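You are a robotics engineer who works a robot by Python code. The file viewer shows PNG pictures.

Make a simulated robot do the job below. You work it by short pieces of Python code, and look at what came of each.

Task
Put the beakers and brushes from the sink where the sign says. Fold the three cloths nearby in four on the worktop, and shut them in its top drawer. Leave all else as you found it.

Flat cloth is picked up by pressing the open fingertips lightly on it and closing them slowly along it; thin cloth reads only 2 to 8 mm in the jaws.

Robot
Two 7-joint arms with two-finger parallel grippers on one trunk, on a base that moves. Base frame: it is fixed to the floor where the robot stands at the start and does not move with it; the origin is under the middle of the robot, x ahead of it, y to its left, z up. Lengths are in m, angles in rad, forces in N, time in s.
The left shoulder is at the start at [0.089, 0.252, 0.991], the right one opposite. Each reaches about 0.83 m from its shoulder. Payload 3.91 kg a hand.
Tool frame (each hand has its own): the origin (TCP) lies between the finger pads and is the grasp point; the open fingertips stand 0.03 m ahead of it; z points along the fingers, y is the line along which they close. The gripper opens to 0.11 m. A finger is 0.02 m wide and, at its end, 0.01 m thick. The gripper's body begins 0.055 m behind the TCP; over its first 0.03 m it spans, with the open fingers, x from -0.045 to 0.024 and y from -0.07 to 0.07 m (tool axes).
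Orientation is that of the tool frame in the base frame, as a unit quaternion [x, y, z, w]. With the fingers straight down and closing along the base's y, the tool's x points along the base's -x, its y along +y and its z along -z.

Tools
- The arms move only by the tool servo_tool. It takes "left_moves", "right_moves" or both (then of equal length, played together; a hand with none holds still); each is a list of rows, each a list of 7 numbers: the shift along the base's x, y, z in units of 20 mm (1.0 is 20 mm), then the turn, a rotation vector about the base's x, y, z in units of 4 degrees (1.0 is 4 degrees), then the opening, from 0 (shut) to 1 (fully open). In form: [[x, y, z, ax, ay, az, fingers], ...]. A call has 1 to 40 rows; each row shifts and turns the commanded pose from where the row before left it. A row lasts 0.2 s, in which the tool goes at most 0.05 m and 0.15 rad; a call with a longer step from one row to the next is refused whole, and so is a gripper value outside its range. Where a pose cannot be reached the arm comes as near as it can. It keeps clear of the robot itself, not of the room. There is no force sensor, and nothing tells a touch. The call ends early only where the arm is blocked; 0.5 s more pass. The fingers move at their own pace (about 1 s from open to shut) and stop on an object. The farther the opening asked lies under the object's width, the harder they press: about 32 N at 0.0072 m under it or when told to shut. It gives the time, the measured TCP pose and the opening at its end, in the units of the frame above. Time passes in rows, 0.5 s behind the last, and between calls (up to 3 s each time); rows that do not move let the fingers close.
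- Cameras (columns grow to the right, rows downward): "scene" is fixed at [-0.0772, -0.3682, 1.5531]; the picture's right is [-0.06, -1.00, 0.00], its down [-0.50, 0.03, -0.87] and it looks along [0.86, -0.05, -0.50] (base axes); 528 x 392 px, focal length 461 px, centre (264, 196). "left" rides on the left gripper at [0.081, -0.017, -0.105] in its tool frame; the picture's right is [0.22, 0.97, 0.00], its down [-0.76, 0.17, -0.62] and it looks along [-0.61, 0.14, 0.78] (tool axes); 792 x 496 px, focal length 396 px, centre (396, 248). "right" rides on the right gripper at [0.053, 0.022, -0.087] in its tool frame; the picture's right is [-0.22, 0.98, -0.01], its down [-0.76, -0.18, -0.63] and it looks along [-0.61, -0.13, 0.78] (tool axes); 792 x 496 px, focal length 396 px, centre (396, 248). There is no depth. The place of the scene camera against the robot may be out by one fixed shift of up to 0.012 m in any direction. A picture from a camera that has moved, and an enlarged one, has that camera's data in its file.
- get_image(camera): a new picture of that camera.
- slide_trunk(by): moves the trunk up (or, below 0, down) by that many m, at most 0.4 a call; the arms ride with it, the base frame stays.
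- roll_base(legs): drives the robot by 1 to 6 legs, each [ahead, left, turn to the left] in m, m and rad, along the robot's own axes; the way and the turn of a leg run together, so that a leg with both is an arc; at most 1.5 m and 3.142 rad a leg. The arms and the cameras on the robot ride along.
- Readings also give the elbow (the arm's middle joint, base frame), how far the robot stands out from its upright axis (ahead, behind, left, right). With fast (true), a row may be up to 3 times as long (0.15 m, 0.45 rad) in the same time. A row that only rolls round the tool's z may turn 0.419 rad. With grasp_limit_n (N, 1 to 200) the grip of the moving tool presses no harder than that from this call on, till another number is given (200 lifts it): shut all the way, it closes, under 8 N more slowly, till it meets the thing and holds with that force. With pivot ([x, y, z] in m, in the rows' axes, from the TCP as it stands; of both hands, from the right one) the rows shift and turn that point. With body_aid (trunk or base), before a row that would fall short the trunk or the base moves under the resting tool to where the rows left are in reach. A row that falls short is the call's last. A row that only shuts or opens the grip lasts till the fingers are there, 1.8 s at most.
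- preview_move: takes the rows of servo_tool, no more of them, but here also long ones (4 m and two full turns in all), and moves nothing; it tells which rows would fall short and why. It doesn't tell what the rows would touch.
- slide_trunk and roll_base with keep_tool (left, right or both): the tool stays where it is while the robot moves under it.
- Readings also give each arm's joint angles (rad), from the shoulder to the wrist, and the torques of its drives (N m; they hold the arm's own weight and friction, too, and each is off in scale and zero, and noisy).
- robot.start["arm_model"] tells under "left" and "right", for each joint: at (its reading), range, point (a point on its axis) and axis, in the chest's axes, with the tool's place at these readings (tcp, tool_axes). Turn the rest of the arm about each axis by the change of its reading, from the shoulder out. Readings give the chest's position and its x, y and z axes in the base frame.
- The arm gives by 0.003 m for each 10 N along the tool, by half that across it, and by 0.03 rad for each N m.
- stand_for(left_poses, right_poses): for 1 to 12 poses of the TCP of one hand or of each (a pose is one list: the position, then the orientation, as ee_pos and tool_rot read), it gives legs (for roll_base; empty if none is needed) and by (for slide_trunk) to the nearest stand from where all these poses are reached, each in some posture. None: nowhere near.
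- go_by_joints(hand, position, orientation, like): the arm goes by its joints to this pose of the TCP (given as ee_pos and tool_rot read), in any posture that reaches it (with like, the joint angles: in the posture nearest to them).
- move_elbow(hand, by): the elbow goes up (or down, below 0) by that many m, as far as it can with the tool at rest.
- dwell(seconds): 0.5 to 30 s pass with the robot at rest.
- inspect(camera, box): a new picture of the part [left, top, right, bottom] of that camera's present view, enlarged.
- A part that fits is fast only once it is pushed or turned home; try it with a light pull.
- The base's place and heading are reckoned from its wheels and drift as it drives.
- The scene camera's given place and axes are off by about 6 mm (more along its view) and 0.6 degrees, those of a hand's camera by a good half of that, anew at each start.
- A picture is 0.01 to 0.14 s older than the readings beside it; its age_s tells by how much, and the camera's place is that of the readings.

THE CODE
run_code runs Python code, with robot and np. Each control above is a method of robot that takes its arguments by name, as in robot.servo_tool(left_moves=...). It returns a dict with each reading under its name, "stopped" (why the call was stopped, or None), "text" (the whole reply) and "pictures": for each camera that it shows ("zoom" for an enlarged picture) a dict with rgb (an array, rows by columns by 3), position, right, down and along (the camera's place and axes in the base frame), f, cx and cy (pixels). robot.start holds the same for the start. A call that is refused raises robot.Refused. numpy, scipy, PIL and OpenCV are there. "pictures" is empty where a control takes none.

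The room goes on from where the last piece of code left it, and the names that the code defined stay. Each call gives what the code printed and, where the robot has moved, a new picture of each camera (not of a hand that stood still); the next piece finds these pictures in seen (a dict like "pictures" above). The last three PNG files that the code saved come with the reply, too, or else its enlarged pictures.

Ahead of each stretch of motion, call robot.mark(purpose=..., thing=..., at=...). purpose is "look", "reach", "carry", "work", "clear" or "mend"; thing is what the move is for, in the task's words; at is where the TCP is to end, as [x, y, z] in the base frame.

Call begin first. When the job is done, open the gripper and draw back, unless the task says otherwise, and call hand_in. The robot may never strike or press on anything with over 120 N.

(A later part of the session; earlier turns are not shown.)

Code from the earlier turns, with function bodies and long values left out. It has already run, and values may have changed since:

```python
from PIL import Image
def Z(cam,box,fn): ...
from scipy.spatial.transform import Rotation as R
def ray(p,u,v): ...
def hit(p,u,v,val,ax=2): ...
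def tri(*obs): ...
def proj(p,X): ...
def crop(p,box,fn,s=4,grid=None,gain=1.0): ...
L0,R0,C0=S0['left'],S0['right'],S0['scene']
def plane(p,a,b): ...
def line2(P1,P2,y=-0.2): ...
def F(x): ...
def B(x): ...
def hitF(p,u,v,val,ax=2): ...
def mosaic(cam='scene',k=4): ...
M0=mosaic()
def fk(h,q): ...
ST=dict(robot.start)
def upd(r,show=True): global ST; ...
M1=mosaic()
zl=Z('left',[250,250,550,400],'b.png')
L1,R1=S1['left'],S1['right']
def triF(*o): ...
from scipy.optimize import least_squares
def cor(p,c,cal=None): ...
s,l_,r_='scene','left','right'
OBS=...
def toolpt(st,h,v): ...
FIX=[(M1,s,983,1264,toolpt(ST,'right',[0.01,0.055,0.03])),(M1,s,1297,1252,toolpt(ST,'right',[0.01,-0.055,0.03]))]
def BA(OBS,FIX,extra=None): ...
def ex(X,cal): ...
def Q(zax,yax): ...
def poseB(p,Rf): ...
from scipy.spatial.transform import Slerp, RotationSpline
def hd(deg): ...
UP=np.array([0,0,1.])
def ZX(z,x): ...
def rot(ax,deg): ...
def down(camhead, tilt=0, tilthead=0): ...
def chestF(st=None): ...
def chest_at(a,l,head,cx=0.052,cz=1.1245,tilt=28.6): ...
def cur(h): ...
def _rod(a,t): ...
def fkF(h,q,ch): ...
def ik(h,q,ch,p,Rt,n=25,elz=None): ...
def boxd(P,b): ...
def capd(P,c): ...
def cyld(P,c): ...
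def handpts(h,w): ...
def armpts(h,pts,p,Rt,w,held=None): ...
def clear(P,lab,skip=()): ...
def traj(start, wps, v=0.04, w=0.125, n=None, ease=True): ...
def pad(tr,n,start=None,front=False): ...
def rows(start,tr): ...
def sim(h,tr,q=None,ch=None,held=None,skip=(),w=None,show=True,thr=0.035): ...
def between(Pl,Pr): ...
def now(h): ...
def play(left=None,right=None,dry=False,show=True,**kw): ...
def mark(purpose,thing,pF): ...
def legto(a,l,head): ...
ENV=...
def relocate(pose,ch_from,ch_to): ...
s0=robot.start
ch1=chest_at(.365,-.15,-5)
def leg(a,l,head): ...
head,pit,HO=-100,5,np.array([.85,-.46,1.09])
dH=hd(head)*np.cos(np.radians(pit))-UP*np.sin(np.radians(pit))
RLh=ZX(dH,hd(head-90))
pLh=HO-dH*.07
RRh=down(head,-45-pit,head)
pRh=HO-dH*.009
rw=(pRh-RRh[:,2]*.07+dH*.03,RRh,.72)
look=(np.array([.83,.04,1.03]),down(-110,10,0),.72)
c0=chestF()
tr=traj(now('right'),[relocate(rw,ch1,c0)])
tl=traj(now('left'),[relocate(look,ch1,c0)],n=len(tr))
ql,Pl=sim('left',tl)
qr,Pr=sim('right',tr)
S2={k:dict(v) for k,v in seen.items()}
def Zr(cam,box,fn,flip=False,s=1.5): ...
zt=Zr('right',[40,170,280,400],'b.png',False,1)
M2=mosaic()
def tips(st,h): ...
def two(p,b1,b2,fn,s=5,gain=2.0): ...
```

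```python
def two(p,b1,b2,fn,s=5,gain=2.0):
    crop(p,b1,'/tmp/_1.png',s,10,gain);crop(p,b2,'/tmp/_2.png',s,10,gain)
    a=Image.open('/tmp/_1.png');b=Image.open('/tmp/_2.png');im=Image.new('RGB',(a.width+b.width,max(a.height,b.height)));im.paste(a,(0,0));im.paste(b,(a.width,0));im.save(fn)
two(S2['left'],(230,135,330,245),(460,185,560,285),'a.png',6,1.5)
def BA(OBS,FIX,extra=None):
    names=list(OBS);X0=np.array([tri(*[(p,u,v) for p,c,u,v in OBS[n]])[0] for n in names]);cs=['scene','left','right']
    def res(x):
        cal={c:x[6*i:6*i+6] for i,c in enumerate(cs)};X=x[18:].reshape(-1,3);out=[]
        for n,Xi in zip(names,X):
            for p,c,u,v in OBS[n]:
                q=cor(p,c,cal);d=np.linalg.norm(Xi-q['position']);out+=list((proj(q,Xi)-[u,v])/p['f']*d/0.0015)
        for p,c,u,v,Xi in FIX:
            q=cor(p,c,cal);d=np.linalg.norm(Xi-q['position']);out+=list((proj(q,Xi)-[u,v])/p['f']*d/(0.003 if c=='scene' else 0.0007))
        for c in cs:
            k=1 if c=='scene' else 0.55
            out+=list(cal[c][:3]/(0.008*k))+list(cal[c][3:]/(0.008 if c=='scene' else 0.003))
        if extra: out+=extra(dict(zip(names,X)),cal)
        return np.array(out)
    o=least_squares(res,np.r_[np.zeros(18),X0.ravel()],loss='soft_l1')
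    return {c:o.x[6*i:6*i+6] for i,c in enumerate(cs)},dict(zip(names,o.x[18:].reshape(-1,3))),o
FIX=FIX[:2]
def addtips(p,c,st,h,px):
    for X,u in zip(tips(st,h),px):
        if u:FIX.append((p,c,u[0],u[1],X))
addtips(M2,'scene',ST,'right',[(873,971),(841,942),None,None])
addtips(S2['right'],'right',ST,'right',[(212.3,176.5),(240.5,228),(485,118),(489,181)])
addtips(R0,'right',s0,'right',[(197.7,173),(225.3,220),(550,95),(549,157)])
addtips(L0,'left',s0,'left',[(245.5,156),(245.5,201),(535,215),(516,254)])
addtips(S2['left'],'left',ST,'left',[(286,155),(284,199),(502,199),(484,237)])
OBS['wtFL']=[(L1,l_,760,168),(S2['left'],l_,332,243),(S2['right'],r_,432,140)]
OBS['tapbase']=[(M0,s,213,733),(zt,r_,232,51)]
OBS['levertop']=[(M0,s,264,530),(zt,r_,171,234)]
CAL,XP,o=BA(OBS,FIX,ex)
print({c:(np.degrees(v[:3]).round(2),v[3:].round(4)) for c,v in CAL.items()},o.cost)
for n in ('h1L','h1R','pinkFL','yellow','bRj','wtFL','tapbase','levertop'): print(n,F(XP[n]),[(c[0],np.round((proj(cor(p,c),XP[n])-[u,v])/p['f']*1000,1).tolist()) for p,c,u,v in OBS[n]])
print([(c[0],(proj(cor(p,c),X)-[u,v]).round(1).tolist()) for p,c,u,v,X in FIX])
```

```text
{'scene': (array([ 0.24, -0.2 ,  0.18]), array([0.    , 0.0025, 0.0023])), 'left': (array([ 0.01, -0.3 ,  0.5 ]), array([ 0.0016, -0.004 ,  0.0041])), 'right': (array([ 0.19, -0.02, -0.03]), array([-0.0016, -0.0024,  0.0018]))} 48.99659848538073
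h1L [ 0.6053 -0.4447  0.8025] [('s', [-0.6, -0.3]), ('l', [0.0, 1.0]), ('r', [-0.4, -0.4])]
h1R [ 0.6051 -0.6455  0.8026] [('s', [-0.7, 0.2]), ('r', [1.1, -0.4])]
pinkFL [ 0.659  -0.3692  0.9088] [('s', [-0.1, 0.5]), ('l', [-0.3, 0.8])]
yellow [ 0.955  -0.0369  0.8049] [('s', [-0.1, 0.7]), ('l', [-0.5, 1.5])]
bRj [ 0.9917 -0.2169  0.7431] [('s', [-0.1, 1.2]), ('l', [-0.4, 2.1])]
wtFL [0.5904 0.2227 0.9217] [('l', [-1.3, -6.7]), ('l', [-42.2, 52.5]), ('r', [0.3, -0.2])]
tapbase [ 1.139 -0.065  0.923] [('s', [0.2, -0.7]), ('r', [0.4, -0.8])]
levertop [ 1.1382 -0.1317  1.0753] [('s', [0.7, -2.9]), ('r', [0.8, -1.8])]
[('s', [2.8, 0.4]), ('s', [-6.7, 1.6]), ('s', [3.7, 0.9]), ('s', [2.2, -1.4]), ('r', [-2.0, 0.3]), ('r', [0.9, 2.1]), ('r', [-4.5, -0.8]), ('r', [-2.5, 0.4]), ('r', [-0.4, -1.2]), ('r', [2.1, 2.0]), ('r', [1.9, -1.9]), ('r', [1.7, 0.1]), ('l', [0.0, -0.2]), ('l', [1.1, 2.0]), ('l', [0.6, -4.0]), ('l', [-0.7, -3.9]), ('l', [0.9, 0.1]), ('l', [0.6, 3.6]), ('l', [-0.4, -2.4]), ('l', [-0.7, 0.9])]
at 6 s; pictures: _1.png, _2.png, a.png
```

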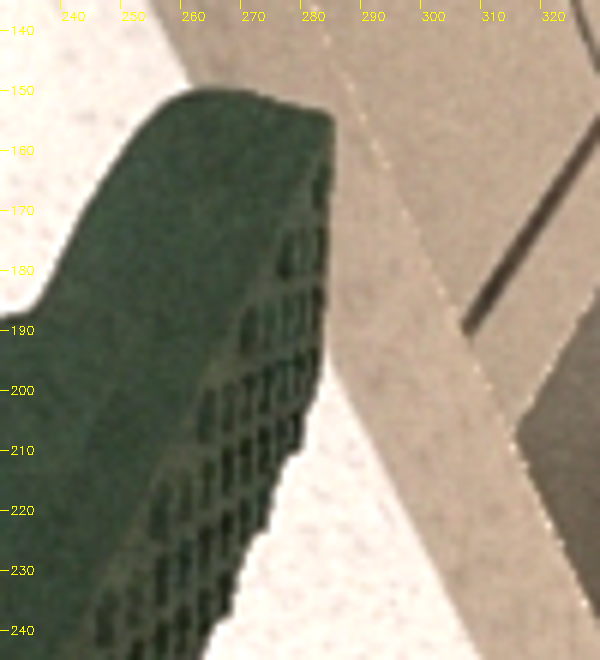

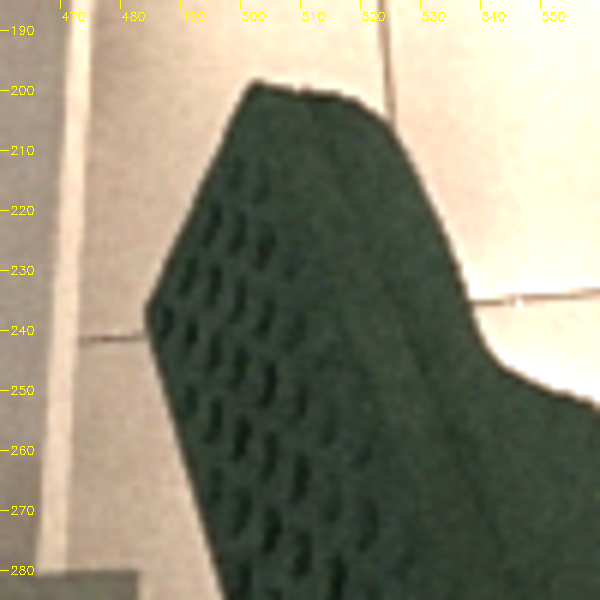

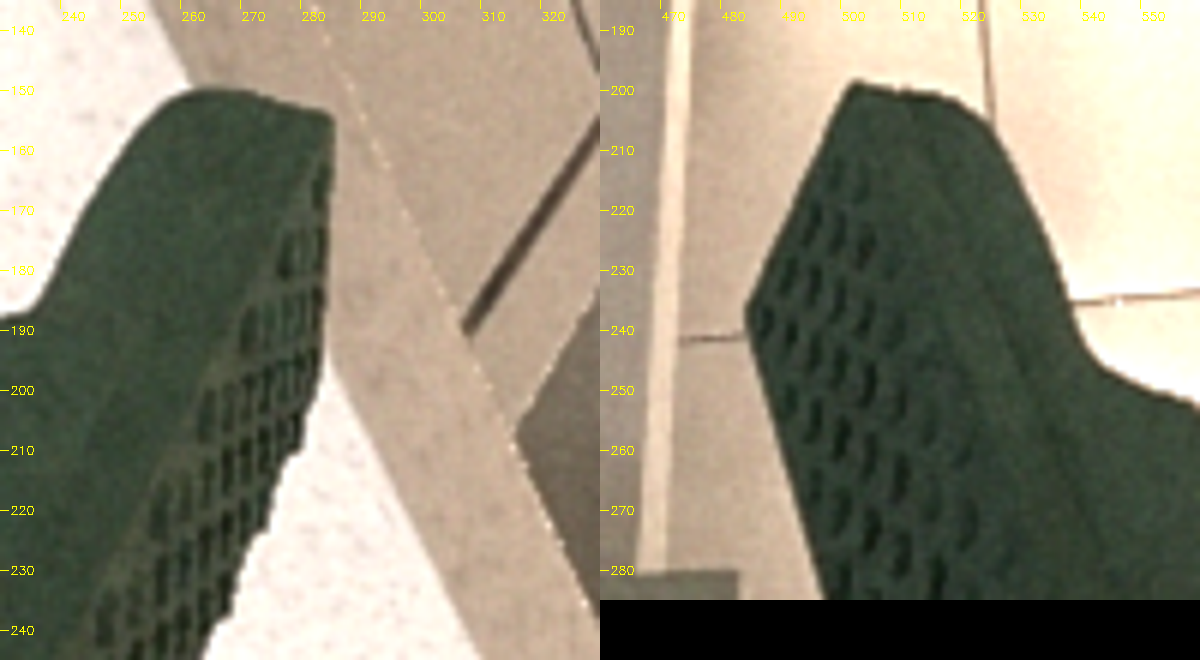

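```python
import os
for f_ in('_1.png','_2.png'):
    if os.path.exists(f_):os.remove(f_)
OBS['wtFL'][1]=(S2['left'],l_,324,268)
CAL,XP,o=BA(OBS,FIX,ex)
print({c:(np.degrees(v[:3]).round(2),v[3:].round(4)) for c,v in CAL.items()},o.cost,F(XP['wtFL']),F(XP['pinkFL']),F(XP['tapbase']))
def handpts(h,w):
    P=[]
    for sg in(1,-1):
        for x in(-.01,.01):
            P+=[(x,sg*w/2,.03,0),(x,sg*(w/2+.01),.027,0),(x,sg*(w/2+.015),.005,0),(x,sg*(w/2+.015),-.02,0),(x,sg*w/2,0,0)]
        for x in(-.012,.012): P+=[(x,sg*(w/2+.016),-.043,0),(x,sg*(w/2+.016),-.07,0)]
    for x in(-.025,0,.025):
        for y in(-.056,-.028,0,.028,.056):
            for z in(-.055,-.085,-.11):P.append((x,y,z,0))
    for y in(-.018,.018):
        for z in(-.058,-.10):P.append((-.045,y,z,0))
    c=np.array([0.081,-0.017,-0.105] if h=='left' else [0.053,0.022,-0.087]);al=np.array([-.61,.14 if h=='left' else -.13,.78])
    P+=[tuple(c-al*.01)+(.019,),(c[0]*.7,c[1],-.13,.012),(0,0,-.135,.038),(0,0,-.16,.038),(0,0,-.19,.046)]
    return np.array(P)
lg=leg(.365,-.15,-5);print(lg)
mark('reach','beakers in the sink',look[0])
r=upd(robot.roll_base(legs=[lg]))
```

```text
{'scene': (array([ 0.15, -0.18,  0.2 ]), array([0.0001, 0.0014, 0.0012])), 'left': (array([ 0.08, -0.19,  0.56]), array([ 0.0013, -0.0038,  0.0037])), 'right': (array([ 0.31, -0.07, -0.05]), array([-0.0015, -0.0022,  0.0019]))} 34.34856113956222 [0.5936 0.2298 0.9175] [ 0.6589 -0.3691  0.9081] [ 1.1415 -0.0643  0.921 ]
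[0.38539721427141904, -0.0918322063868226, 0.13066370614359174]
t 8.5 stopped None
left F [0.8297 0.042  1.0302] z [ 0.18  0.01 -0.98] y [-0.93  0.34 -0.16] open 0.08 q [2.31, 0.93, -1.52, 2.14, -1.49, 1.66, -0.62] elb [0.69 0.33 1.17]
right F [ 0.838  -0.5305  1.1332] z [ 0.13  0.76 -0.64] y [-0.98  0.17  0.  ] open 0.0795 q [-0.25, 2.0, 0.87, 1.54, 2.7, -1.34, -1.25] elb [ 0.51 -0.71  1.22]
base F [ 0.3673 -0.1482] -5.1 chest [ 0.4166 -0.1525  1.1255] tilt 28.6 out [0.56, 0.3, 0.57, 0.61] [-0.38, 0.134]
at 9 s; pictures: scene, right, left
```

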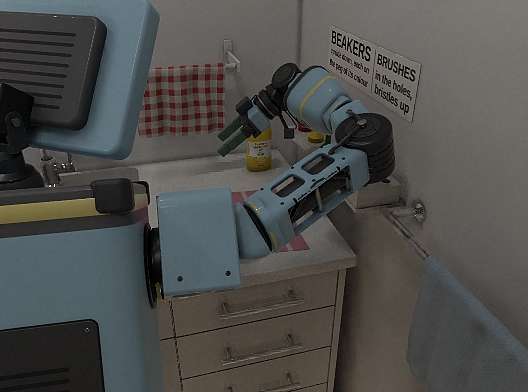

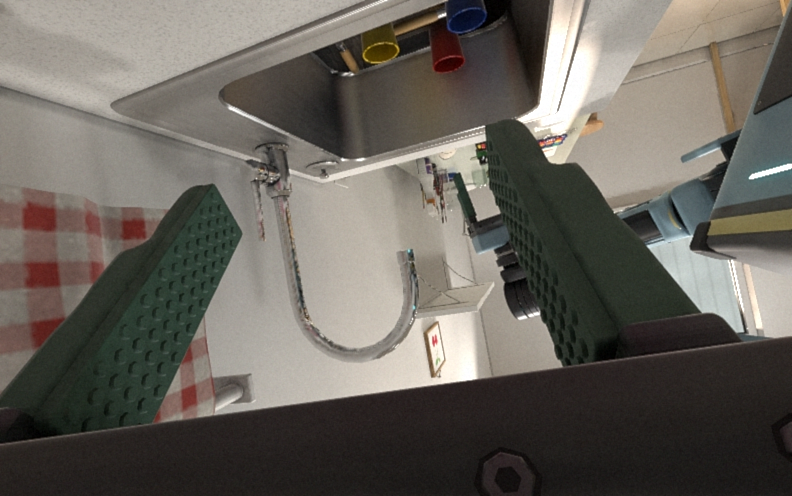

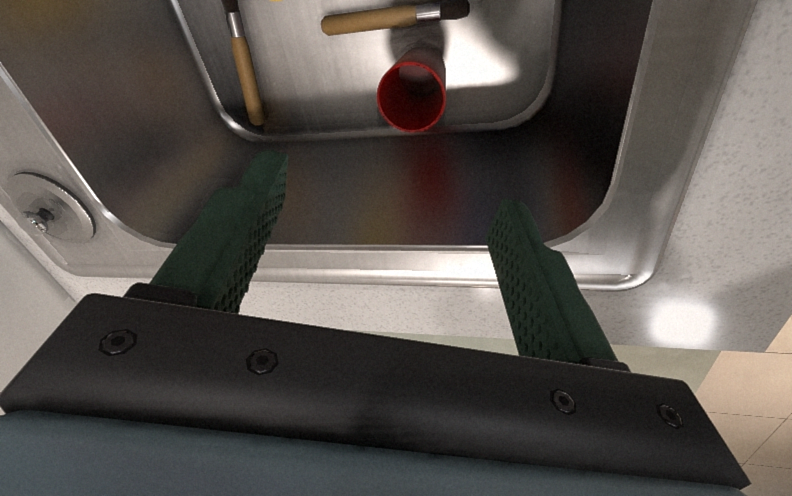

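```python
S3={k:dict(v) for k,v in seen.items()};ST3=dict(ST)
zr3=Zr('right',[300,-0,500,100],'a.png',False,1.5)
zl3=Zr('left',[200,0,560,160],'b.png',False,1.5)
zs3=Zr('scene',[205,95,285,165],'c.png',False,1.5)
print([(proj(cor(zs3,'scene'),X)*1.5).round(1).tolist() for X in tips(ST,'right')])
L3,R3=cor(S3['left'],'left'),cor(S3['right'],'right')
print('spout',triF((cor(M0,'scene'),95,580),(R3,405,250)),'base',triF((cor(M0,'scene'),213,733),(R3,271,148)))
```

```text
[[208.9, 384.7], [161.8, 337.2], [213.9, 499.1], [163.8, 449.4]]
spout (array([ 0.9561, -0.0633,  1.1214]), [0.0029, 0.0029]) base (array([ 1.1485, -0.0623,  0.9193]), [0.0024, 0.0024])
at 9 s; pictures: a.png, b.png, c.png
```

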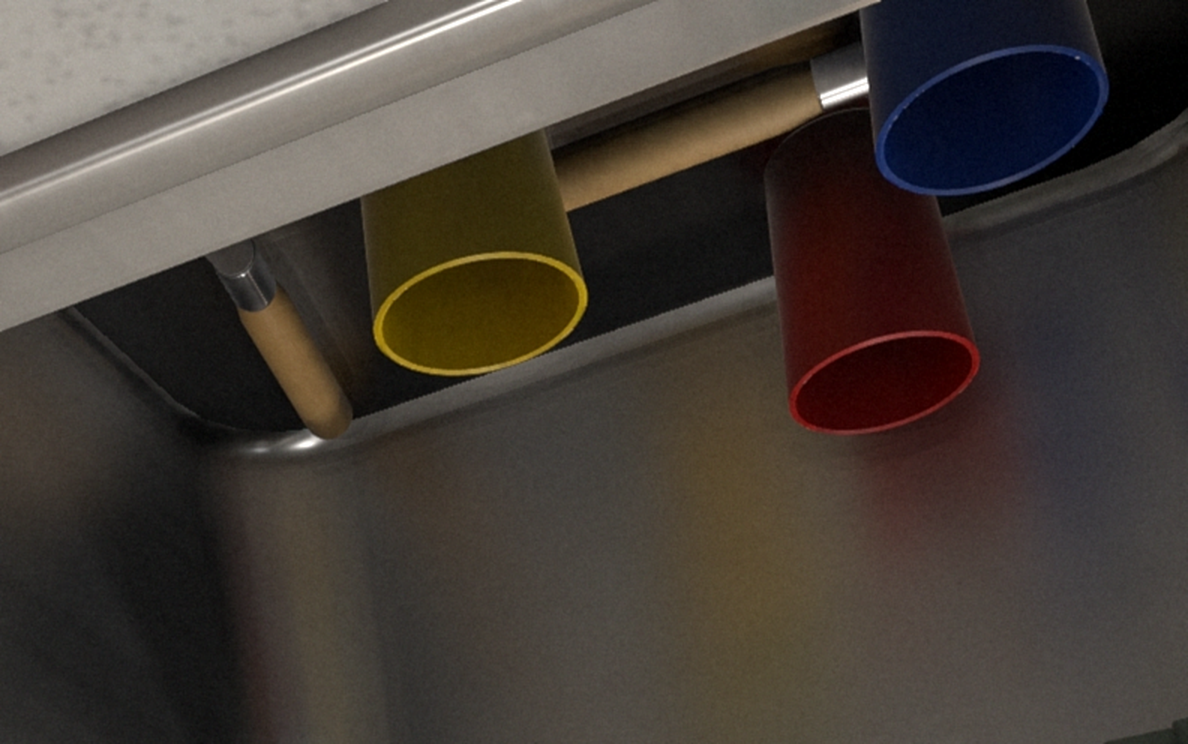

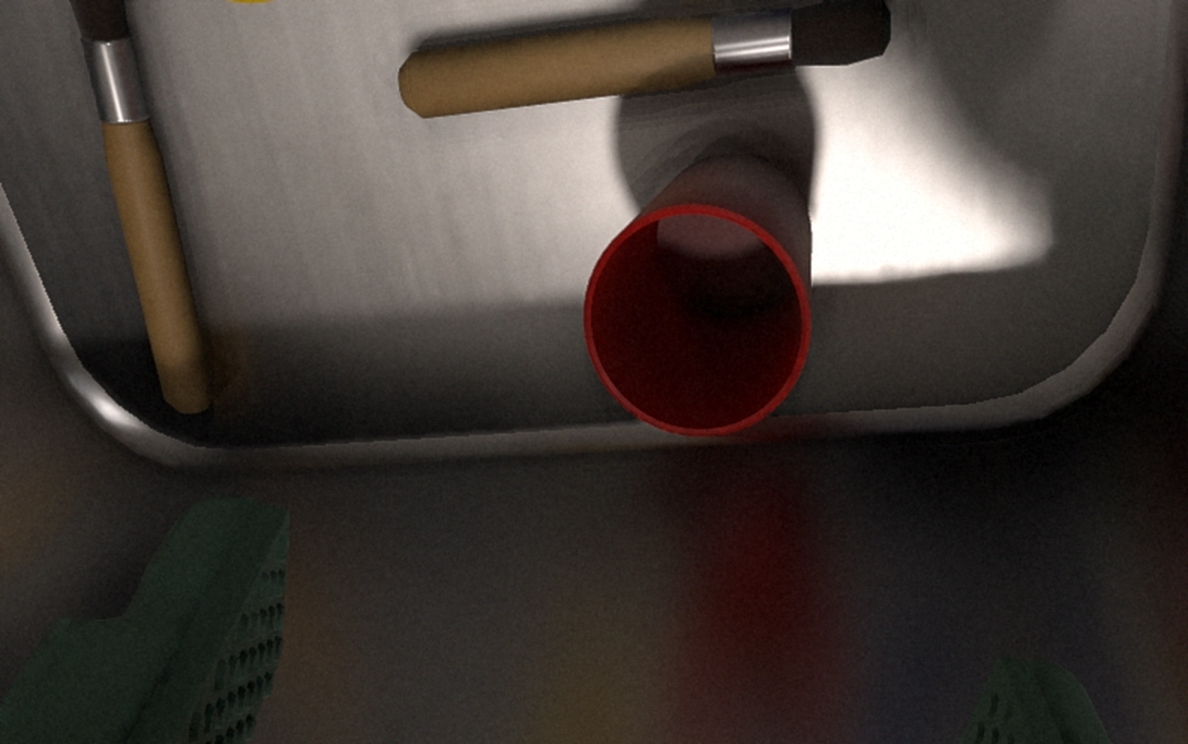

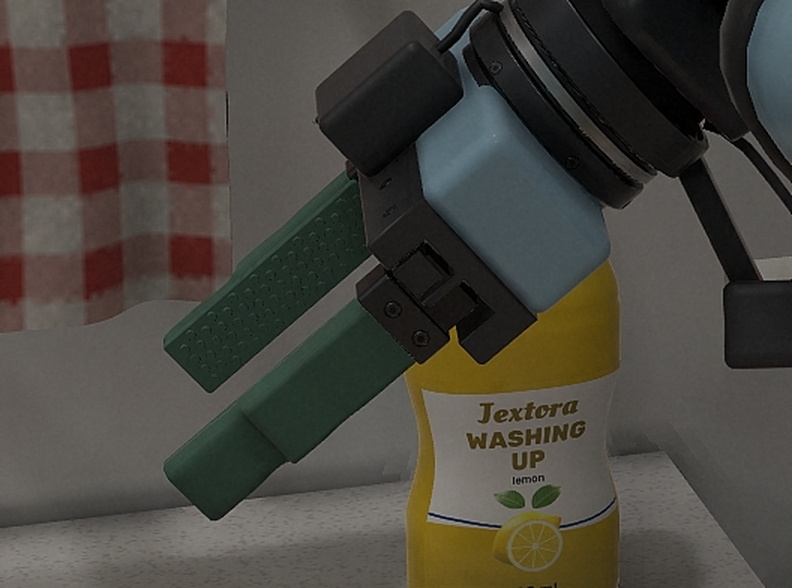

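```python
A,Bq=cor(zl3,'left'),cor(zr3,'right');k=1.5
print('red',triF((A,697/k,320/k),(Bq,884/k,382/k)))
print('L joint',triF((A,714/k,47/k),(Bq,816/k,85/k)),'BL joint',triF((A,126/k,121/k),(Bq,260/k,300/k)),'BL end',triF((A,188/k,405/k),(Bq,332/k,428/k)))
zr=.806
print('red',hitF(A,697/k,320/k,zr),np.linalg.norm(hitF(A,585/k,320/k,zr)-hitF(A,810/k,320/k,zr)),'yellow',hitF(Bq,480/k,313/k,zr),'blue',hitF(Bq,992/k,120/k,zr))
print('rim left',[hitF(L3,u,v,.912).tolist() for u,v in((200,246),(400,246),(480,246),(616,170),(640,50),(80,180),(10,70))])
print('floor edge',[hitF(A,u/k,v/k,.736).tolist() for u,v in((300,445),(900,407),(1150,200),(30,270))])
print('L brush',[hitF(A,u/k,v/k,.744).tolist() for u,v in((400,86),(714,47),(792,38),(891,28))],np.linalg.norm(hitF(A,450/k,47/k,.744)-hitF(A,455/k,114/k,.744)))
print('BL brush',[hitF(A,u/k,v/k,.744).tolist() for u,v in((188,412),(126,121),(106,40))])
```

```text
red (array([0.8576, 0.0636, 0.8217]), [0.0008, 0.0008])
L joint (array([0.8571, 0.0185, 0.7586]), [0.0005, 0.0005]) BL joint (array([1.0232, 0.0187, 0.7601]), [0.0033, 0.0033]) BL end (array([1.0348, 0.0979, 0.7616]), [0.0035, 0.0035])
red [0.8597 0.0687 0.806 ] 0.05555897767237972 yellow [ 0.9527 -0.0149  0.806 ] blue [ 0.8131 -0.0205  0.806 ]
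rim left [[1.0249, 0.1384, 0.912], [0.8601, 0.1374, 0.912], [0.8043, 0.1371, 0.912], [0.7303, 0.0822, 0.912], [0.7322, 0.0205, 0.912], [1.0958, 0.0753, 0.912], [1.0891, -0.0021, 0.912]]
floor edge [[1.0113, 0.123, 0.736], [0.8134, 0.1226, 0.736], [0.7472, 0.0699, 0.736], [1.0842, 0.06, 0.736]]
L brush [[0.9452, 0.0207, 0.744], [0.8588, 0.0207, 0.744], [0.8388, 0.0208, 0.744], [0.814, 0.0213, 0.744]] 0.01598123900077839
BL brush [[1.0426, 0.1061, 0.744], [1.0289, 0.0209, 0.744], [1.0265, 0.0009, 0.744]]
at 9 s; pictures: none, as the robot has not moved
```

```python
def shiftp(p,d,yaw=0,c=None):
    q=dict(p);Rz=rot(UP,np.degrees(yaw));c=np.zeros(3) if c is None else c
    q['position']=c+Rz@(p['position']-c)+d
    for k in('right','down','along'):q[k]=Rz@p[k]
    return q
def vkey(p): return tuple(np.round(p['position']/0.012).astype(int))
def BA2(OBS,FIX,extra=None,standof=lambda p:0):
    names=list(OBS);X0=np.array([tri(*[(p,u,v) for p,c,u,v in OBS[n]])[0] for n in names]);cs=['scene','left','right']
    views=[]
    def vi(p):
        for i,x in enumerate(views):
            if np.linalg.norm(x-p['position'])<.006:return i
        views.append(p['position']);return len(views)-1
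    idx={id(p):vi(p) for n in OBS for p,c,u,v in OBS[n] if c!='scene'}
    nv=len(views);cen=B([.367,-.148,0])
    def res(x):
        cal={c:x[6*i:6*i+6] for i,c in enumerate(cs)};sd=x[18:21];V=x[21:21+6*nv].reshape(-1,6);X=x[21+6*nv:].reshape(-1,3);out=[];cache={}
        for n,Xi in zip(names,X):
            for p,c,u,v in OBS[n]:
                if id(p) not in cache:
                    q=cor(p,c,cal)
                    if c!='scene':
                        w=V[idx[id(p)]];q=cor(q,0,{0:np.r_[w[:3],0,0,0]});q['position']=q['position']+w[3:]
                        if standof(p):q=shiftp(q,np.r_[sd[:2],0],sd[2],cen)
                    cache[id(p)]=q
                q=cache[id(p)];d=np.linalg.norm(Xi-q['position']);out+=list((proj(q,Xi)-[u,v])/p['f']*d/0.001)
        for p,c,u,v,Xi in FIX:
            q=cor(p,c,cal);d=np.linalg.norm(Xi-q['position']);out+=list((proj(q,Xi)-[u,v])/p['f']*d/(0.004 if c=='scene' else 0.0007))
        for c in cs:
            k=1 if c=='scene' else 0.55
            out+=list(cal[c][:3]/(0.008*k))+list(cal[c][3:]/(0.008 if c=='scene' else 0.003))
        out+=list(sd/[.005,.005,.006])+list((V/[.003,.003,.003,.002,.002,.002]).ravel())
        if extra: out+=extra(dict(zip(names,X)),cal)
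        return np.array(out)
    o=least_squares(res,np.r_[np.zeros(21+6*nv),X0.ravel()],loss='soft_l1',max_nfev=25)
    return {c:o.x[6*i:6*i+6] for i,c in enumerate(cs)},dict(zip(names,o.x[21+6*nv:].reshape(-1,3))),o,views
OBS['red']=[(zl,l_,608,195),(zl3,l_,697/k,320/k),(zr3,r_,884/k,382/k)]
OBS['yellow']=[(M1,s,177,1018),(zl,l_,405,300),(zr3,r_,480/k,313/k)]
OBS['bBLj']=[(M1,s,126,1034),(zl,l_,487,303),(zl3,l_,126/k,121/k),(zr3,r_,260/k,300/k)]
OBS['bLj']=[(zl3,l_,714/k,47/k),(zr3,r_,816/k,85/k)]
OBS['bLe']=[(zl,l_,496,216),(zl3,l_,402/k,86/k)]
OBS['spout']=[(M0,s,95,578),(S3['right'],r_,405,250)]
OBS['levertop']=[(M0,s,264,530),(zt,r_,171,234),(S3['right'],r_,262,240)]
OBS['tapbase']=OBS['tapbase'][:2]+[(S3['right'],r_,271,148)]
def ex2(X,cal): return ex(X,cal)+[(X['bLj'][2]-X['bBLj'][2])/.001,(X['bLe'][2]-X['bBLj'][2])/.001,(X['red'][2]-X['yellow'][2])/.001,(X['wtFL'][2]-X['pinkFL'][2]+.002)/.001]
st1=[id(x) for x in(zl3,zr3,S3['right'],S3['left'])]
CAL2,XP,o,views=BA2(OBS,FIX,ex2,lambda p:id(p) in st1)
print({c:(np.degrees(v[:3]).round(2),v[3:].round(4)) for c,v in CAL2.items()},o.cost,o.x[18:21])
V=o.x[21:21+6*len(views)].reshape(-1,6)
for x,w in zip(views,V):print(F(x),np.degrees(w[:3]).round(2),F(w[3:]))
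for n in XP: print(n,F(XP[n]))
```

```text
{'scene': (array([ 0.43, -0.23, -0.3 ]), array([ 0.0014,  0.0013, -0.0042])), 'left': (array([-0.1, -0.1,  0. ]), array([ 0.0012, -0.0046,  0.0048])), 'right': (array([ 0.15,  0.01, -0.5 ]), array([-0.0017, -0.0025,  0.0021]))} 87.07406737270554 [-0.00447305 -0.00125271 -0.00145142]
[ 0.4576 -0.0526  1.0711] [-0.08  0.06 -0.07] [ 0.0001 -0.     -0.0013]
[ 0.4577 -0.0523  1.1997] [-0.02 -0.02  0.17] [ 0.0016 -0.0003 -0.0003]
[ 0.2765 -0.4691  1.1864] [-0.24 -0.02 -0.18] [ 0.0027 -0.0036  0.0002]
[ 0.2744 -0.4711  1.059 ] [-0.19 -0.01 -0.04] [ 0.0023 -0.0034 -0.0012]
[ 0.7957 -0.6179  1.1414] [ 0.3  -0.01 -0.02] [-0.0006 -0.001  -0.0007]
[ 0.802  -0.037   1.1313] [-0.03 -0.05 -0.01] [-0.      0.0008  0.0033]
[0.4456 0.0555 1.1312] [ 0.04 -0.08  0.01] [ 0.004  -0.0021 -0.0002]
[ 0.3669 -0.5199  1.1434] [ 0.27 -0.01 -0.05] [ 0.0019  0.0019 -0.0052]
junction [ 0.6539 -0.3516  0.7153]
doorh [ 0.6093 -0.2991  0.6859]
h1L [ 0.6126 -0.4496  0.7978]
h1R [ 0.614  -0.6531  0.798 ]
h2L [ 0.6128 -0.4494  0.6492]
h2R [ 0.6151 -0.6535  0.6489]
h3R [ 0.6148 -0.6539  0.502 ]
h3L [ 0.6129 -0.4499  0.5023]
h4L [ 0.6129 -0.45    0.3769]
h4R [ 0.6152 -0.6531  0.3769]
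g1R [ 0.6654 -0.7587  0.713 ]
g2R [ 0.6719 -0.7646  0.5523]
pinkFL [ 0.6633 -0.3695  0.9084]
yellow [ 0.9438 -0.0378  0.8141]
bRj [ 0.9993 -0.2162  0.7413]
bBLj [1.0247 0.022  0.7522]
wtFL [0.5985 0.237  0.9076]
tapbase [ 1.1476 -0.0606  0.9188]
levertop [ 1.1442 -0.1272  1.0725]
red [0.8555 0.068  0.8144]
bLj [0.8552 0.0205 0.752 ]
bLe [0.9403 0.0214 0.7524]
spout [ 0.9528 -0.0607  1.1222]
at 9 s; pictures: none, as the robot has not moved
```

```python
BK={'red':[.857,.066],'yellow':[.948,-.034],'green':[.972,-.156],'blue':[.814,-.038]}
for c in BK: ENV['bk_'+c]=('y',BK[c]+[.029,.745,.818])
ENV['floor']=('b',[.6,1.2,-.3,.2,0,.745]);ENV['lefttop']=('b',[.6,1.23,.133,.25,0,.914]);ENV['backtop']=('b',[1.095,1.23,-.765,.25,0,.914])
ENV['tap1']=('c',[(.953,-.062,1.125),(.953,-.062,1.19),.017]);ENV['tap2']=('c',[(.953,-.062,1.19),(.99,-.062,1.25),.016]);ENV['tap3']=('c',[(.99,-.062,1.25),(1.09,-.062,1.27),.016]);ENV['tap4']=('c',[(1.147,-.062,.91),(1.147,-.062,1.2),.025]);ENV['tap5']=('c',[(1.145,-.128,.95),(1.145,-.128,1.08),.02])
Rg=down(-100)
tl=traj(now('left'),[(np.r_[BK['red'],.875],Rg,.72)])
sim('left',tl)
if 'every row' in play(tl,dry=True):
    mark('reach','red beaker',np.r_[BK['red'],.815]);play(tl)
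```

```text
left 6 rows err 0.0000 q [2.03, 0.94, -1.68, 1.97, -1.65, 1.45, -0.62] elb [0.7  0.33 1.1 ] margin j6 0.37 {'lefttop': (0.027, 'hand', 5), 'bk_red': (0.029, 'hand', 5)}
preview 6 every row is in reach
t 10.2 stopped None
left F [0.8562 0.0663 0.8748] z [-0.  0. -1.] y [-0.98  0.18  0.  ] open 0.08 q [2.04, 0.94, -1.68, 1.97, -1.64, 1.46, -0.62] elb [0.7  0.33 1.1 ]
right F [ 0.8376 -0.5305  1.1337] z [ 0.13  0.76 -0.64] y [-0.99  0.17 -0.  ] open 0.0795 q [-0.24, 2.0, 0.88, 1.54, 2.7, -1.35, -1.25] elb [ 0.51 -0.71  1.22]
base F [ 0.3676 -0.1482] -5.1 chest [ 0.4168 -0.1523  1.1232] tilt 28.7 out [0.56, 0.3, 0.57, 0.61] [-0.38, 0.134]
 miss left [-0.8  0.3 -0.2] 0.27
at 10 s; pictures: scene, left
```

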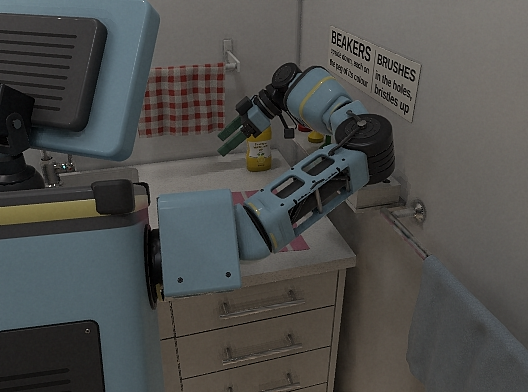

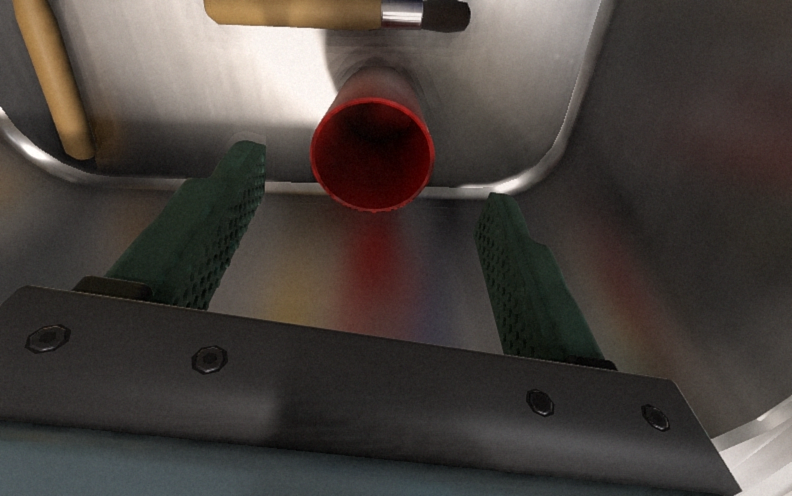

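```python
S4={k:dict(v) for k,v in seen.items()};ST4=dict(ST)
def camtool(p,h,st=None):
    st=st or ST;Rt=R.from_quat(st[h+'_tool_rot']).as_matrix();return (Rt.T@(p['position']-st[h+'_ee_pos'])).round(4),(Rt.T@p['along']).round(3)
print(camtool(S4['left'],'left'),camtool(S3['left'],'left',ST3),S4['left']['age_s'])
print([proj(cor(S4['left'],'left'),X).round(1).tolist() for X in tips(ST,'left')])
g=robot.get_image(camera='left')['pictures']['left'];print(camtool(g,'left'))
zl4=Zr('left',[230,50,520,240],'a.png',False,1.5)
print(camtool(zl4,'left'),[(1.5*proj(cor(zl4,'left'),X)).round(1).tolist() for X in tips(ST,'left')])
```

```text
(array([ 0.0736, -0.0118, -0.1019]), array([-0.608,  0.142,  0.781])) (array([ 0.0769, -0.0179, -0.1049]), array([-0.608,  0.138,  0.782])) 0.116
[[268.0, 146.4], [267.0, 196.2], [490.6, 190.0], [472.5, 233.0]]
(array([ 0.0736, -0.0118, -0.1019]), array([-0.608,  0.142,  0.781]))
(array([ 0.0736, -0.0118, -0.1019]), array([-0.608,  0.142,  0.781])) [[175.0, 377.4], [171.0, 572.4], [1046.6, 548.4], [975.6, 716.5]]
at 10 s; pictures: a.png
```

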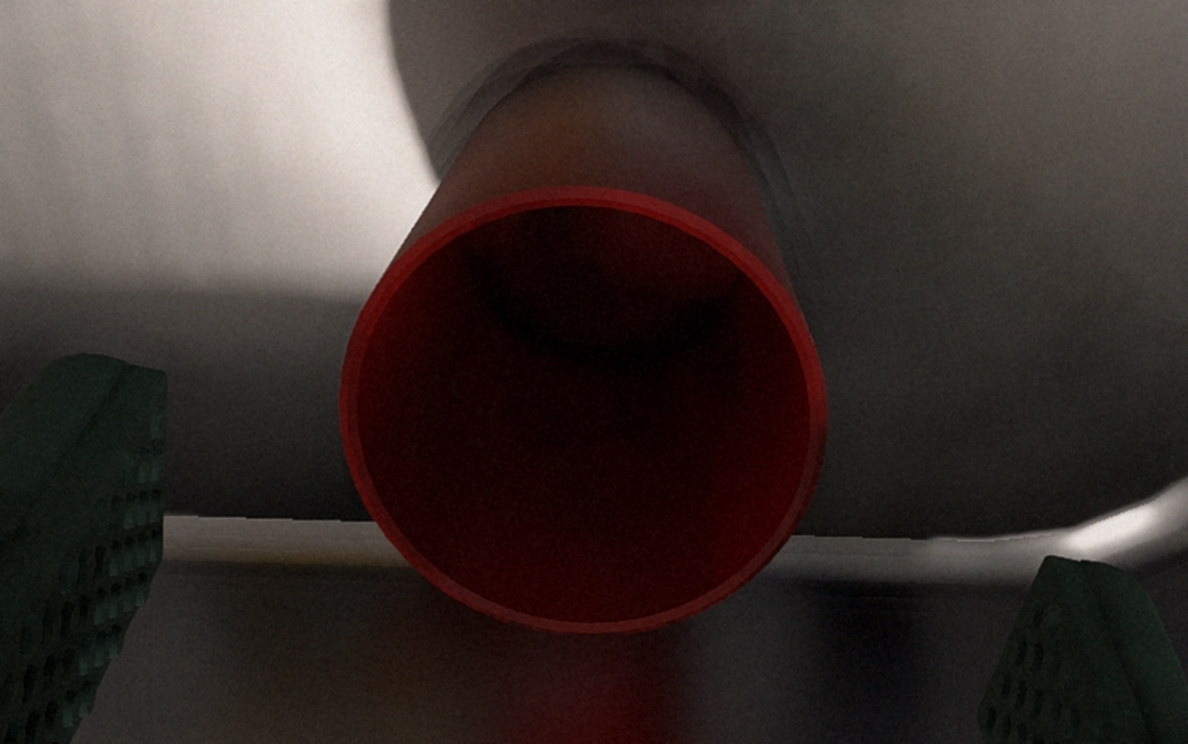

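```python
def circ(p,pts,z):
    P=np.array([hitF(p,u,v,z) for u,v in pts])[:,:2];A_=np.c_[2*P,np.ones(len(P))];x=np.linalg.lstsq(A_,(P**2).sum(1),rcond=None)[0];return x[:2].round(4),round(2*np.sqrt(x[2]+x[:2]@x[:2]),4)
k=1.5
p4=[(341/k,405/k),(828/k,420/k),(580/k,186/k),(600/k,634/k)];p3=[(585/k,320/k),(810/k,320/k),(695/k,205/k),(700/k,436/k)]
for z in(.805,.81,.815,.82,.825):
    print(z,circ(cor(zl4,'left'),p4,z),circ(cor(zl3,'left'),p3,z))
L4=cor(S4['left'],'left')
for z in (.74,.75,.76):print(z,'ferrule',hitF(L4,381,12,z),hitF(A,714/k,47/k,z),'len',np.linalg.norm(hitF(L4,205,8,z)-hitF(L4,470,15,z)),np.linalg.norm(hitF(A,400/k,86/k,z)-hitF(A,891/k,28/k,z)),'base',hitF(cor(zl4,'left'),605/k,62/k,z))
```

```text
0.805 (array([0.8597, 0.073 ]), np.float64(0.0565)) (array([0.8602, 0.0708]), np.float64(0.0561))
0.81 (array([0.8596, 0.0705]), np.float64(0.0547)) (array([0.8593, 0.069 ]), np.float64(0.0552))
0.815 (array([0.8594, 0.0681]), np.float64(0.053)) (array([0.8584, 0.0674]), np.float64(0.0542))
0.82 (array([0.8592, 0.0656]), np.float64(0.0514)) (array([0.8575, 0.0657]), np.float64(0.0534))
0.825 (array([0.859 , 0.0631]), np.float64(0.0496)) (array([0.8566, 0.064 ]), np.float64(0.0525))
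0.74 ferrule [0.8584 0.0233 0.74  ] [0.8594 0.0213 0.74  ] len 0.1336197964375039 0.13250135848360192 base [0.8597 0.0489 0.74  ]
0.75 ferrule [0.8582 0.0219 0.75  ] [0.8579 0.0198 0.75  ] len 0.12781893443461342 0.12910189773973113 base [0.8594 0.0463 0.75  ]
0.76 ferrule [0.858  0.0205 0.76  ] [0.8564 0.0182 0.76  ] len 0.1221180576327678 0.12560195062179572 base [0.8592 0.0438 0.76  ]
at 10 s; pictures: none, as the robot has not moved
```

```python
g=np.array([.8595,.070,.812])
tl=traj(now('left'),[(g,Rg,.72)],v=.03);tl+=[(g,Rg,.72),(g,Rg,0)]
sim('left',tl,skip=('bk_red',),w=.08)
r=play(tl,grasp_limit_n=12)
zl5=Zr('left',[200,80,600,330],'a.png',False,1.5);ST5=dict(ST)
```

```text
left 6 rows err 0.0000 q [1.93, 0.92, -1.74, 1.91, -1.75, 1.34, -0.64] elb [0.7  0.32 1.08] margin j4 0.55 {'lefttop': (0.016, 'hand', 3)}
t 14.3 stopped None
left F [0.8596 0.07   0.8127] z [-0. -0. -1.] y [-0.98  0.18  0.  ] open 0.0542 q [1.92, 0.92, -1.72, 1.91, -1.75, 1.35, -0.65] elb [0.7  0.32 1.07]
right F [ 0.8376 -0.5304  1.1335] z [ 0.13  0.76 -0.64] y [-0.99  0.17  0.  ] open 0.0795 q [-0.24, 2.0, 0.88, 1.54, 2.7, -1.35, -1.25] elb [ 0.51 -0.71  1.22]
base F [ 0.3676 -0.1482] -5.1 chest [ 0.4168 -0.1523  1.1232] tilt 28.7 out [0.56, 0.3, 0.57, 0.61] [-0.38, 0.134]
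 miss left [0.1 0.  0.7] 0.19
at 14 s; pictures: scene, left, a.png
```

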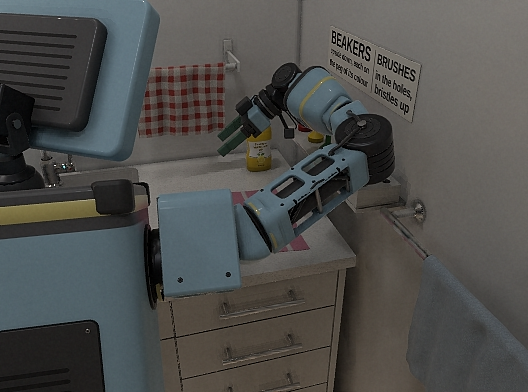

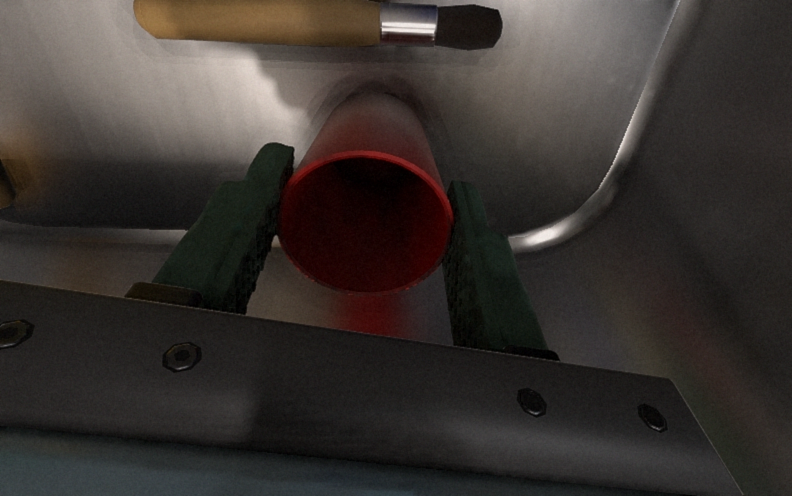

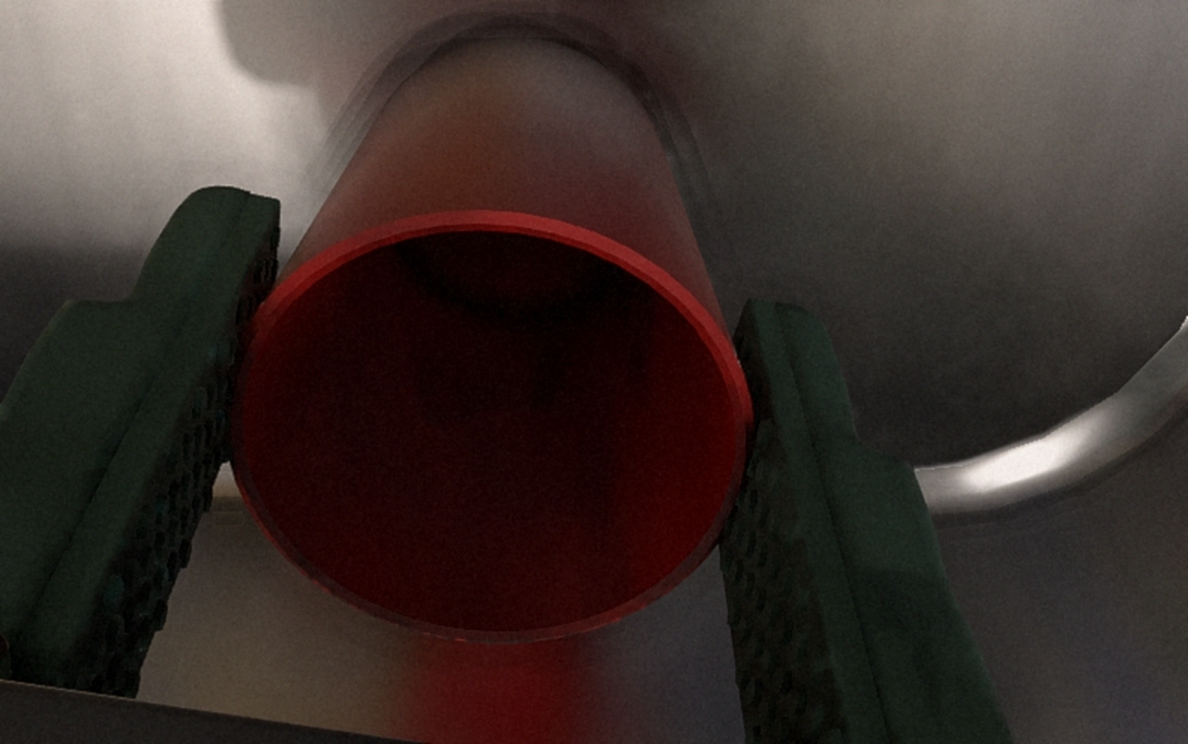

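```python
S5={k:dict(v) for k,v in seen.items()}
p5=[(232/k,440/k),(752/k,415/k),(480/k,210/k),(490/k,641/k)]
for z in(.805,.81,.815):print(z,circ(cor(zl5,'left'),p5,z))
L5=cor(S5['left'],'left')
for z in (.74,.745,.75,.755):print(z,'ferrule',hitF(L5,381,23,z),hitF(L4,381,12,z),'len',np.linalg.norm(hitF(L5,134,12,z)-hitF(L5,502,28,z)),'dia',np.linalg.norm(hitF(L5,409,4,z)-hitF(L5,408,44,z)),'base',hitF(cor(zl5,'left'),520/k,38/k,z-.008))
def mid(Ra,Rb,t): return Slerp([0,1],R.from_matrix([Ra,Rb]))(t).as_matrix()
heldL=np.array([(0,0,.01,.028),(0,0,.05,.025)])
tl=traj(now('left'),[(np.array([.853,.06,.92]),Rg,0),(np.array([.825,-.14,1.03]),mid(Rg,RLh,.4),0),(pLh,RLh,0)])
q,Pl=sim('left',tl,held=heldL,skip=('bk_red',),w=.055);_,Pr=sim('right',[now('right')]*len(tl));print(between(Pl,Pr))
if 'every row' in play(tl,dry=True):
    mark('carry','red beaker',pLh);play(tl)
```

```text
0.805 (array([0.8602, 0.0735]), np.float64(0.0565))
0.81 (array([0.8599, 0.0698]), np.float64(0.0538))
0.815 (array([0.8597, 0.0661]), np.float64(0.0511))
0.74 ferrule [0.8578 0.0238 0.74  ] [0.8584 0.0233 0.74  ] len 0.13600033088195043 dia 0.013109538512091113 base [0.86   0.0516 0.732 ]
0.745 ferrule [0.8577 0.023  0.745 ] [0.8583 0.0226 0.745 ] len 0.1320003409086507 dia 0.012806248474865695 base [0.8598 0.0501 0.737 ]
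0.75 ferrule [0.8576 0.0222 0.75  ] [0.8582 0.0219 0.75  ] len 0.12790035183688903 dia 0.012406449935416657 base [0.8597 0.0485 0.742 ]
0.755 ferrule [0.8575 0.0214 0.755 ] [0.8581 0.0212 0.755 ] len 0.12380036348896559 dia 0.012006664815842909 base [0.8595 0.047  0.747 ]
left 21 rows err 0.0001 q [1.71, 0.04, -1.04, 1.37, -1.18, 0.7, -2.37] elb [0.77 0.06 1.01] margin j4 0.37 {'front': (0.03, 'elbow', 20), 'lefttop': (0.016, 'hand', 0), 'floor': (0.015, 'hand', 0), 'tap1': (0.029, 'fore', 18)}
right 21 rows err 0.0000 q [-0.24, 2.0, 0.88, 1.53, 2.7, -1.35, -1.25] elb [ 0.51 -0.71  1.22] margin j5 0.16 {}
(0.054, 20)
preview 21 every row is in reach
t 19.0 stopped None
left F [ 0.8619 -0.391   1.0955] z [-0.17 -0.98 -0.08] y [ 0.01  0.08 -1.  ] open 0.0542 q [1.68, 0.04, -1.02, 1.38, -1.2, 0.71, -2.37] elb [0.77 0.06 1.01]
right F [ 0.8377 -0.5303  1.1337] z [ 0.13  0.76 -0.64] y [-0.99  0.17 -0.  ] open 0.0795 q [-0.25, 2.0, 0.87, 1.54, 2.7, -1.34, -1.26] elb [ 0.51 -0.71  1.22]
base F [ 0.3676 -0.1482] -5.1 chest [ 0.4163 -0.1521  1.1262] tilt 28.5 out [0.58, 0.3, 0.32, 0.61] [-0.38, 0.134]
 miss left [-0.2  0.3 -0.6] 0.38
at 19 s; pictures: scene, left
```

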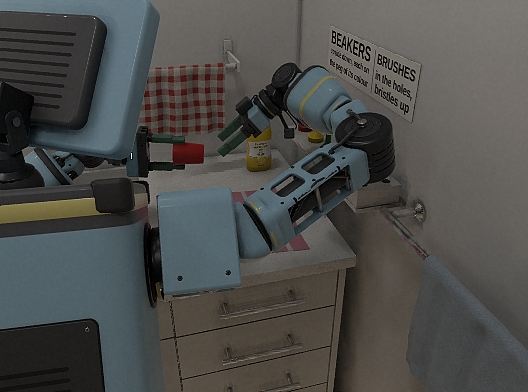

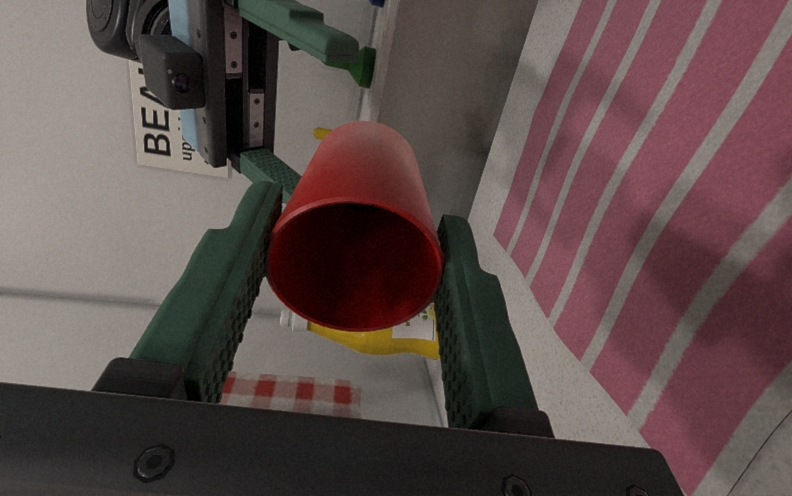

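```python
S6={k:dict(v) for k,v in seen.items()};ST6=dict(ST)
S6['right']=robot.get_image(camera='right')['pictures']['right']
Image.fromarray(S6['right']['rgb']).save('a.png')
zl6=Zr('left',[280,0,500,150],'b.png',False,1.5)
zs6=Zr('scene',[150,115,250,180],'c.png',False,1.5)
print(camtool(S6['left'],'left'),camtool(S6['right'],'right'))
pl,Rl,_=cur('left')
for t in(0.005,.075):print(t,1.5*proj(cor(zs6,'scene'),B(pl+Rl[:,2]*t)),proj(cor(S6['right'],'right'),B(pl+Rl[:,2]*t)))
```

```text
(array([ 0.0813, -0.0075, -0.0904]), array([-0.612,  0.145,  0.777])) (array([ 0.0534,  0.0266, -0.077 ]), array([-0.611, -0.13 ,  0.781]))
0.005 [176.66629393 345.69740516] [392.78701836 185.35919338]
0.075 [413.63784757 352.93526361] [366.2511279  142.95534704]
at 19 s; pictures: a.png, b.png, c.png
```

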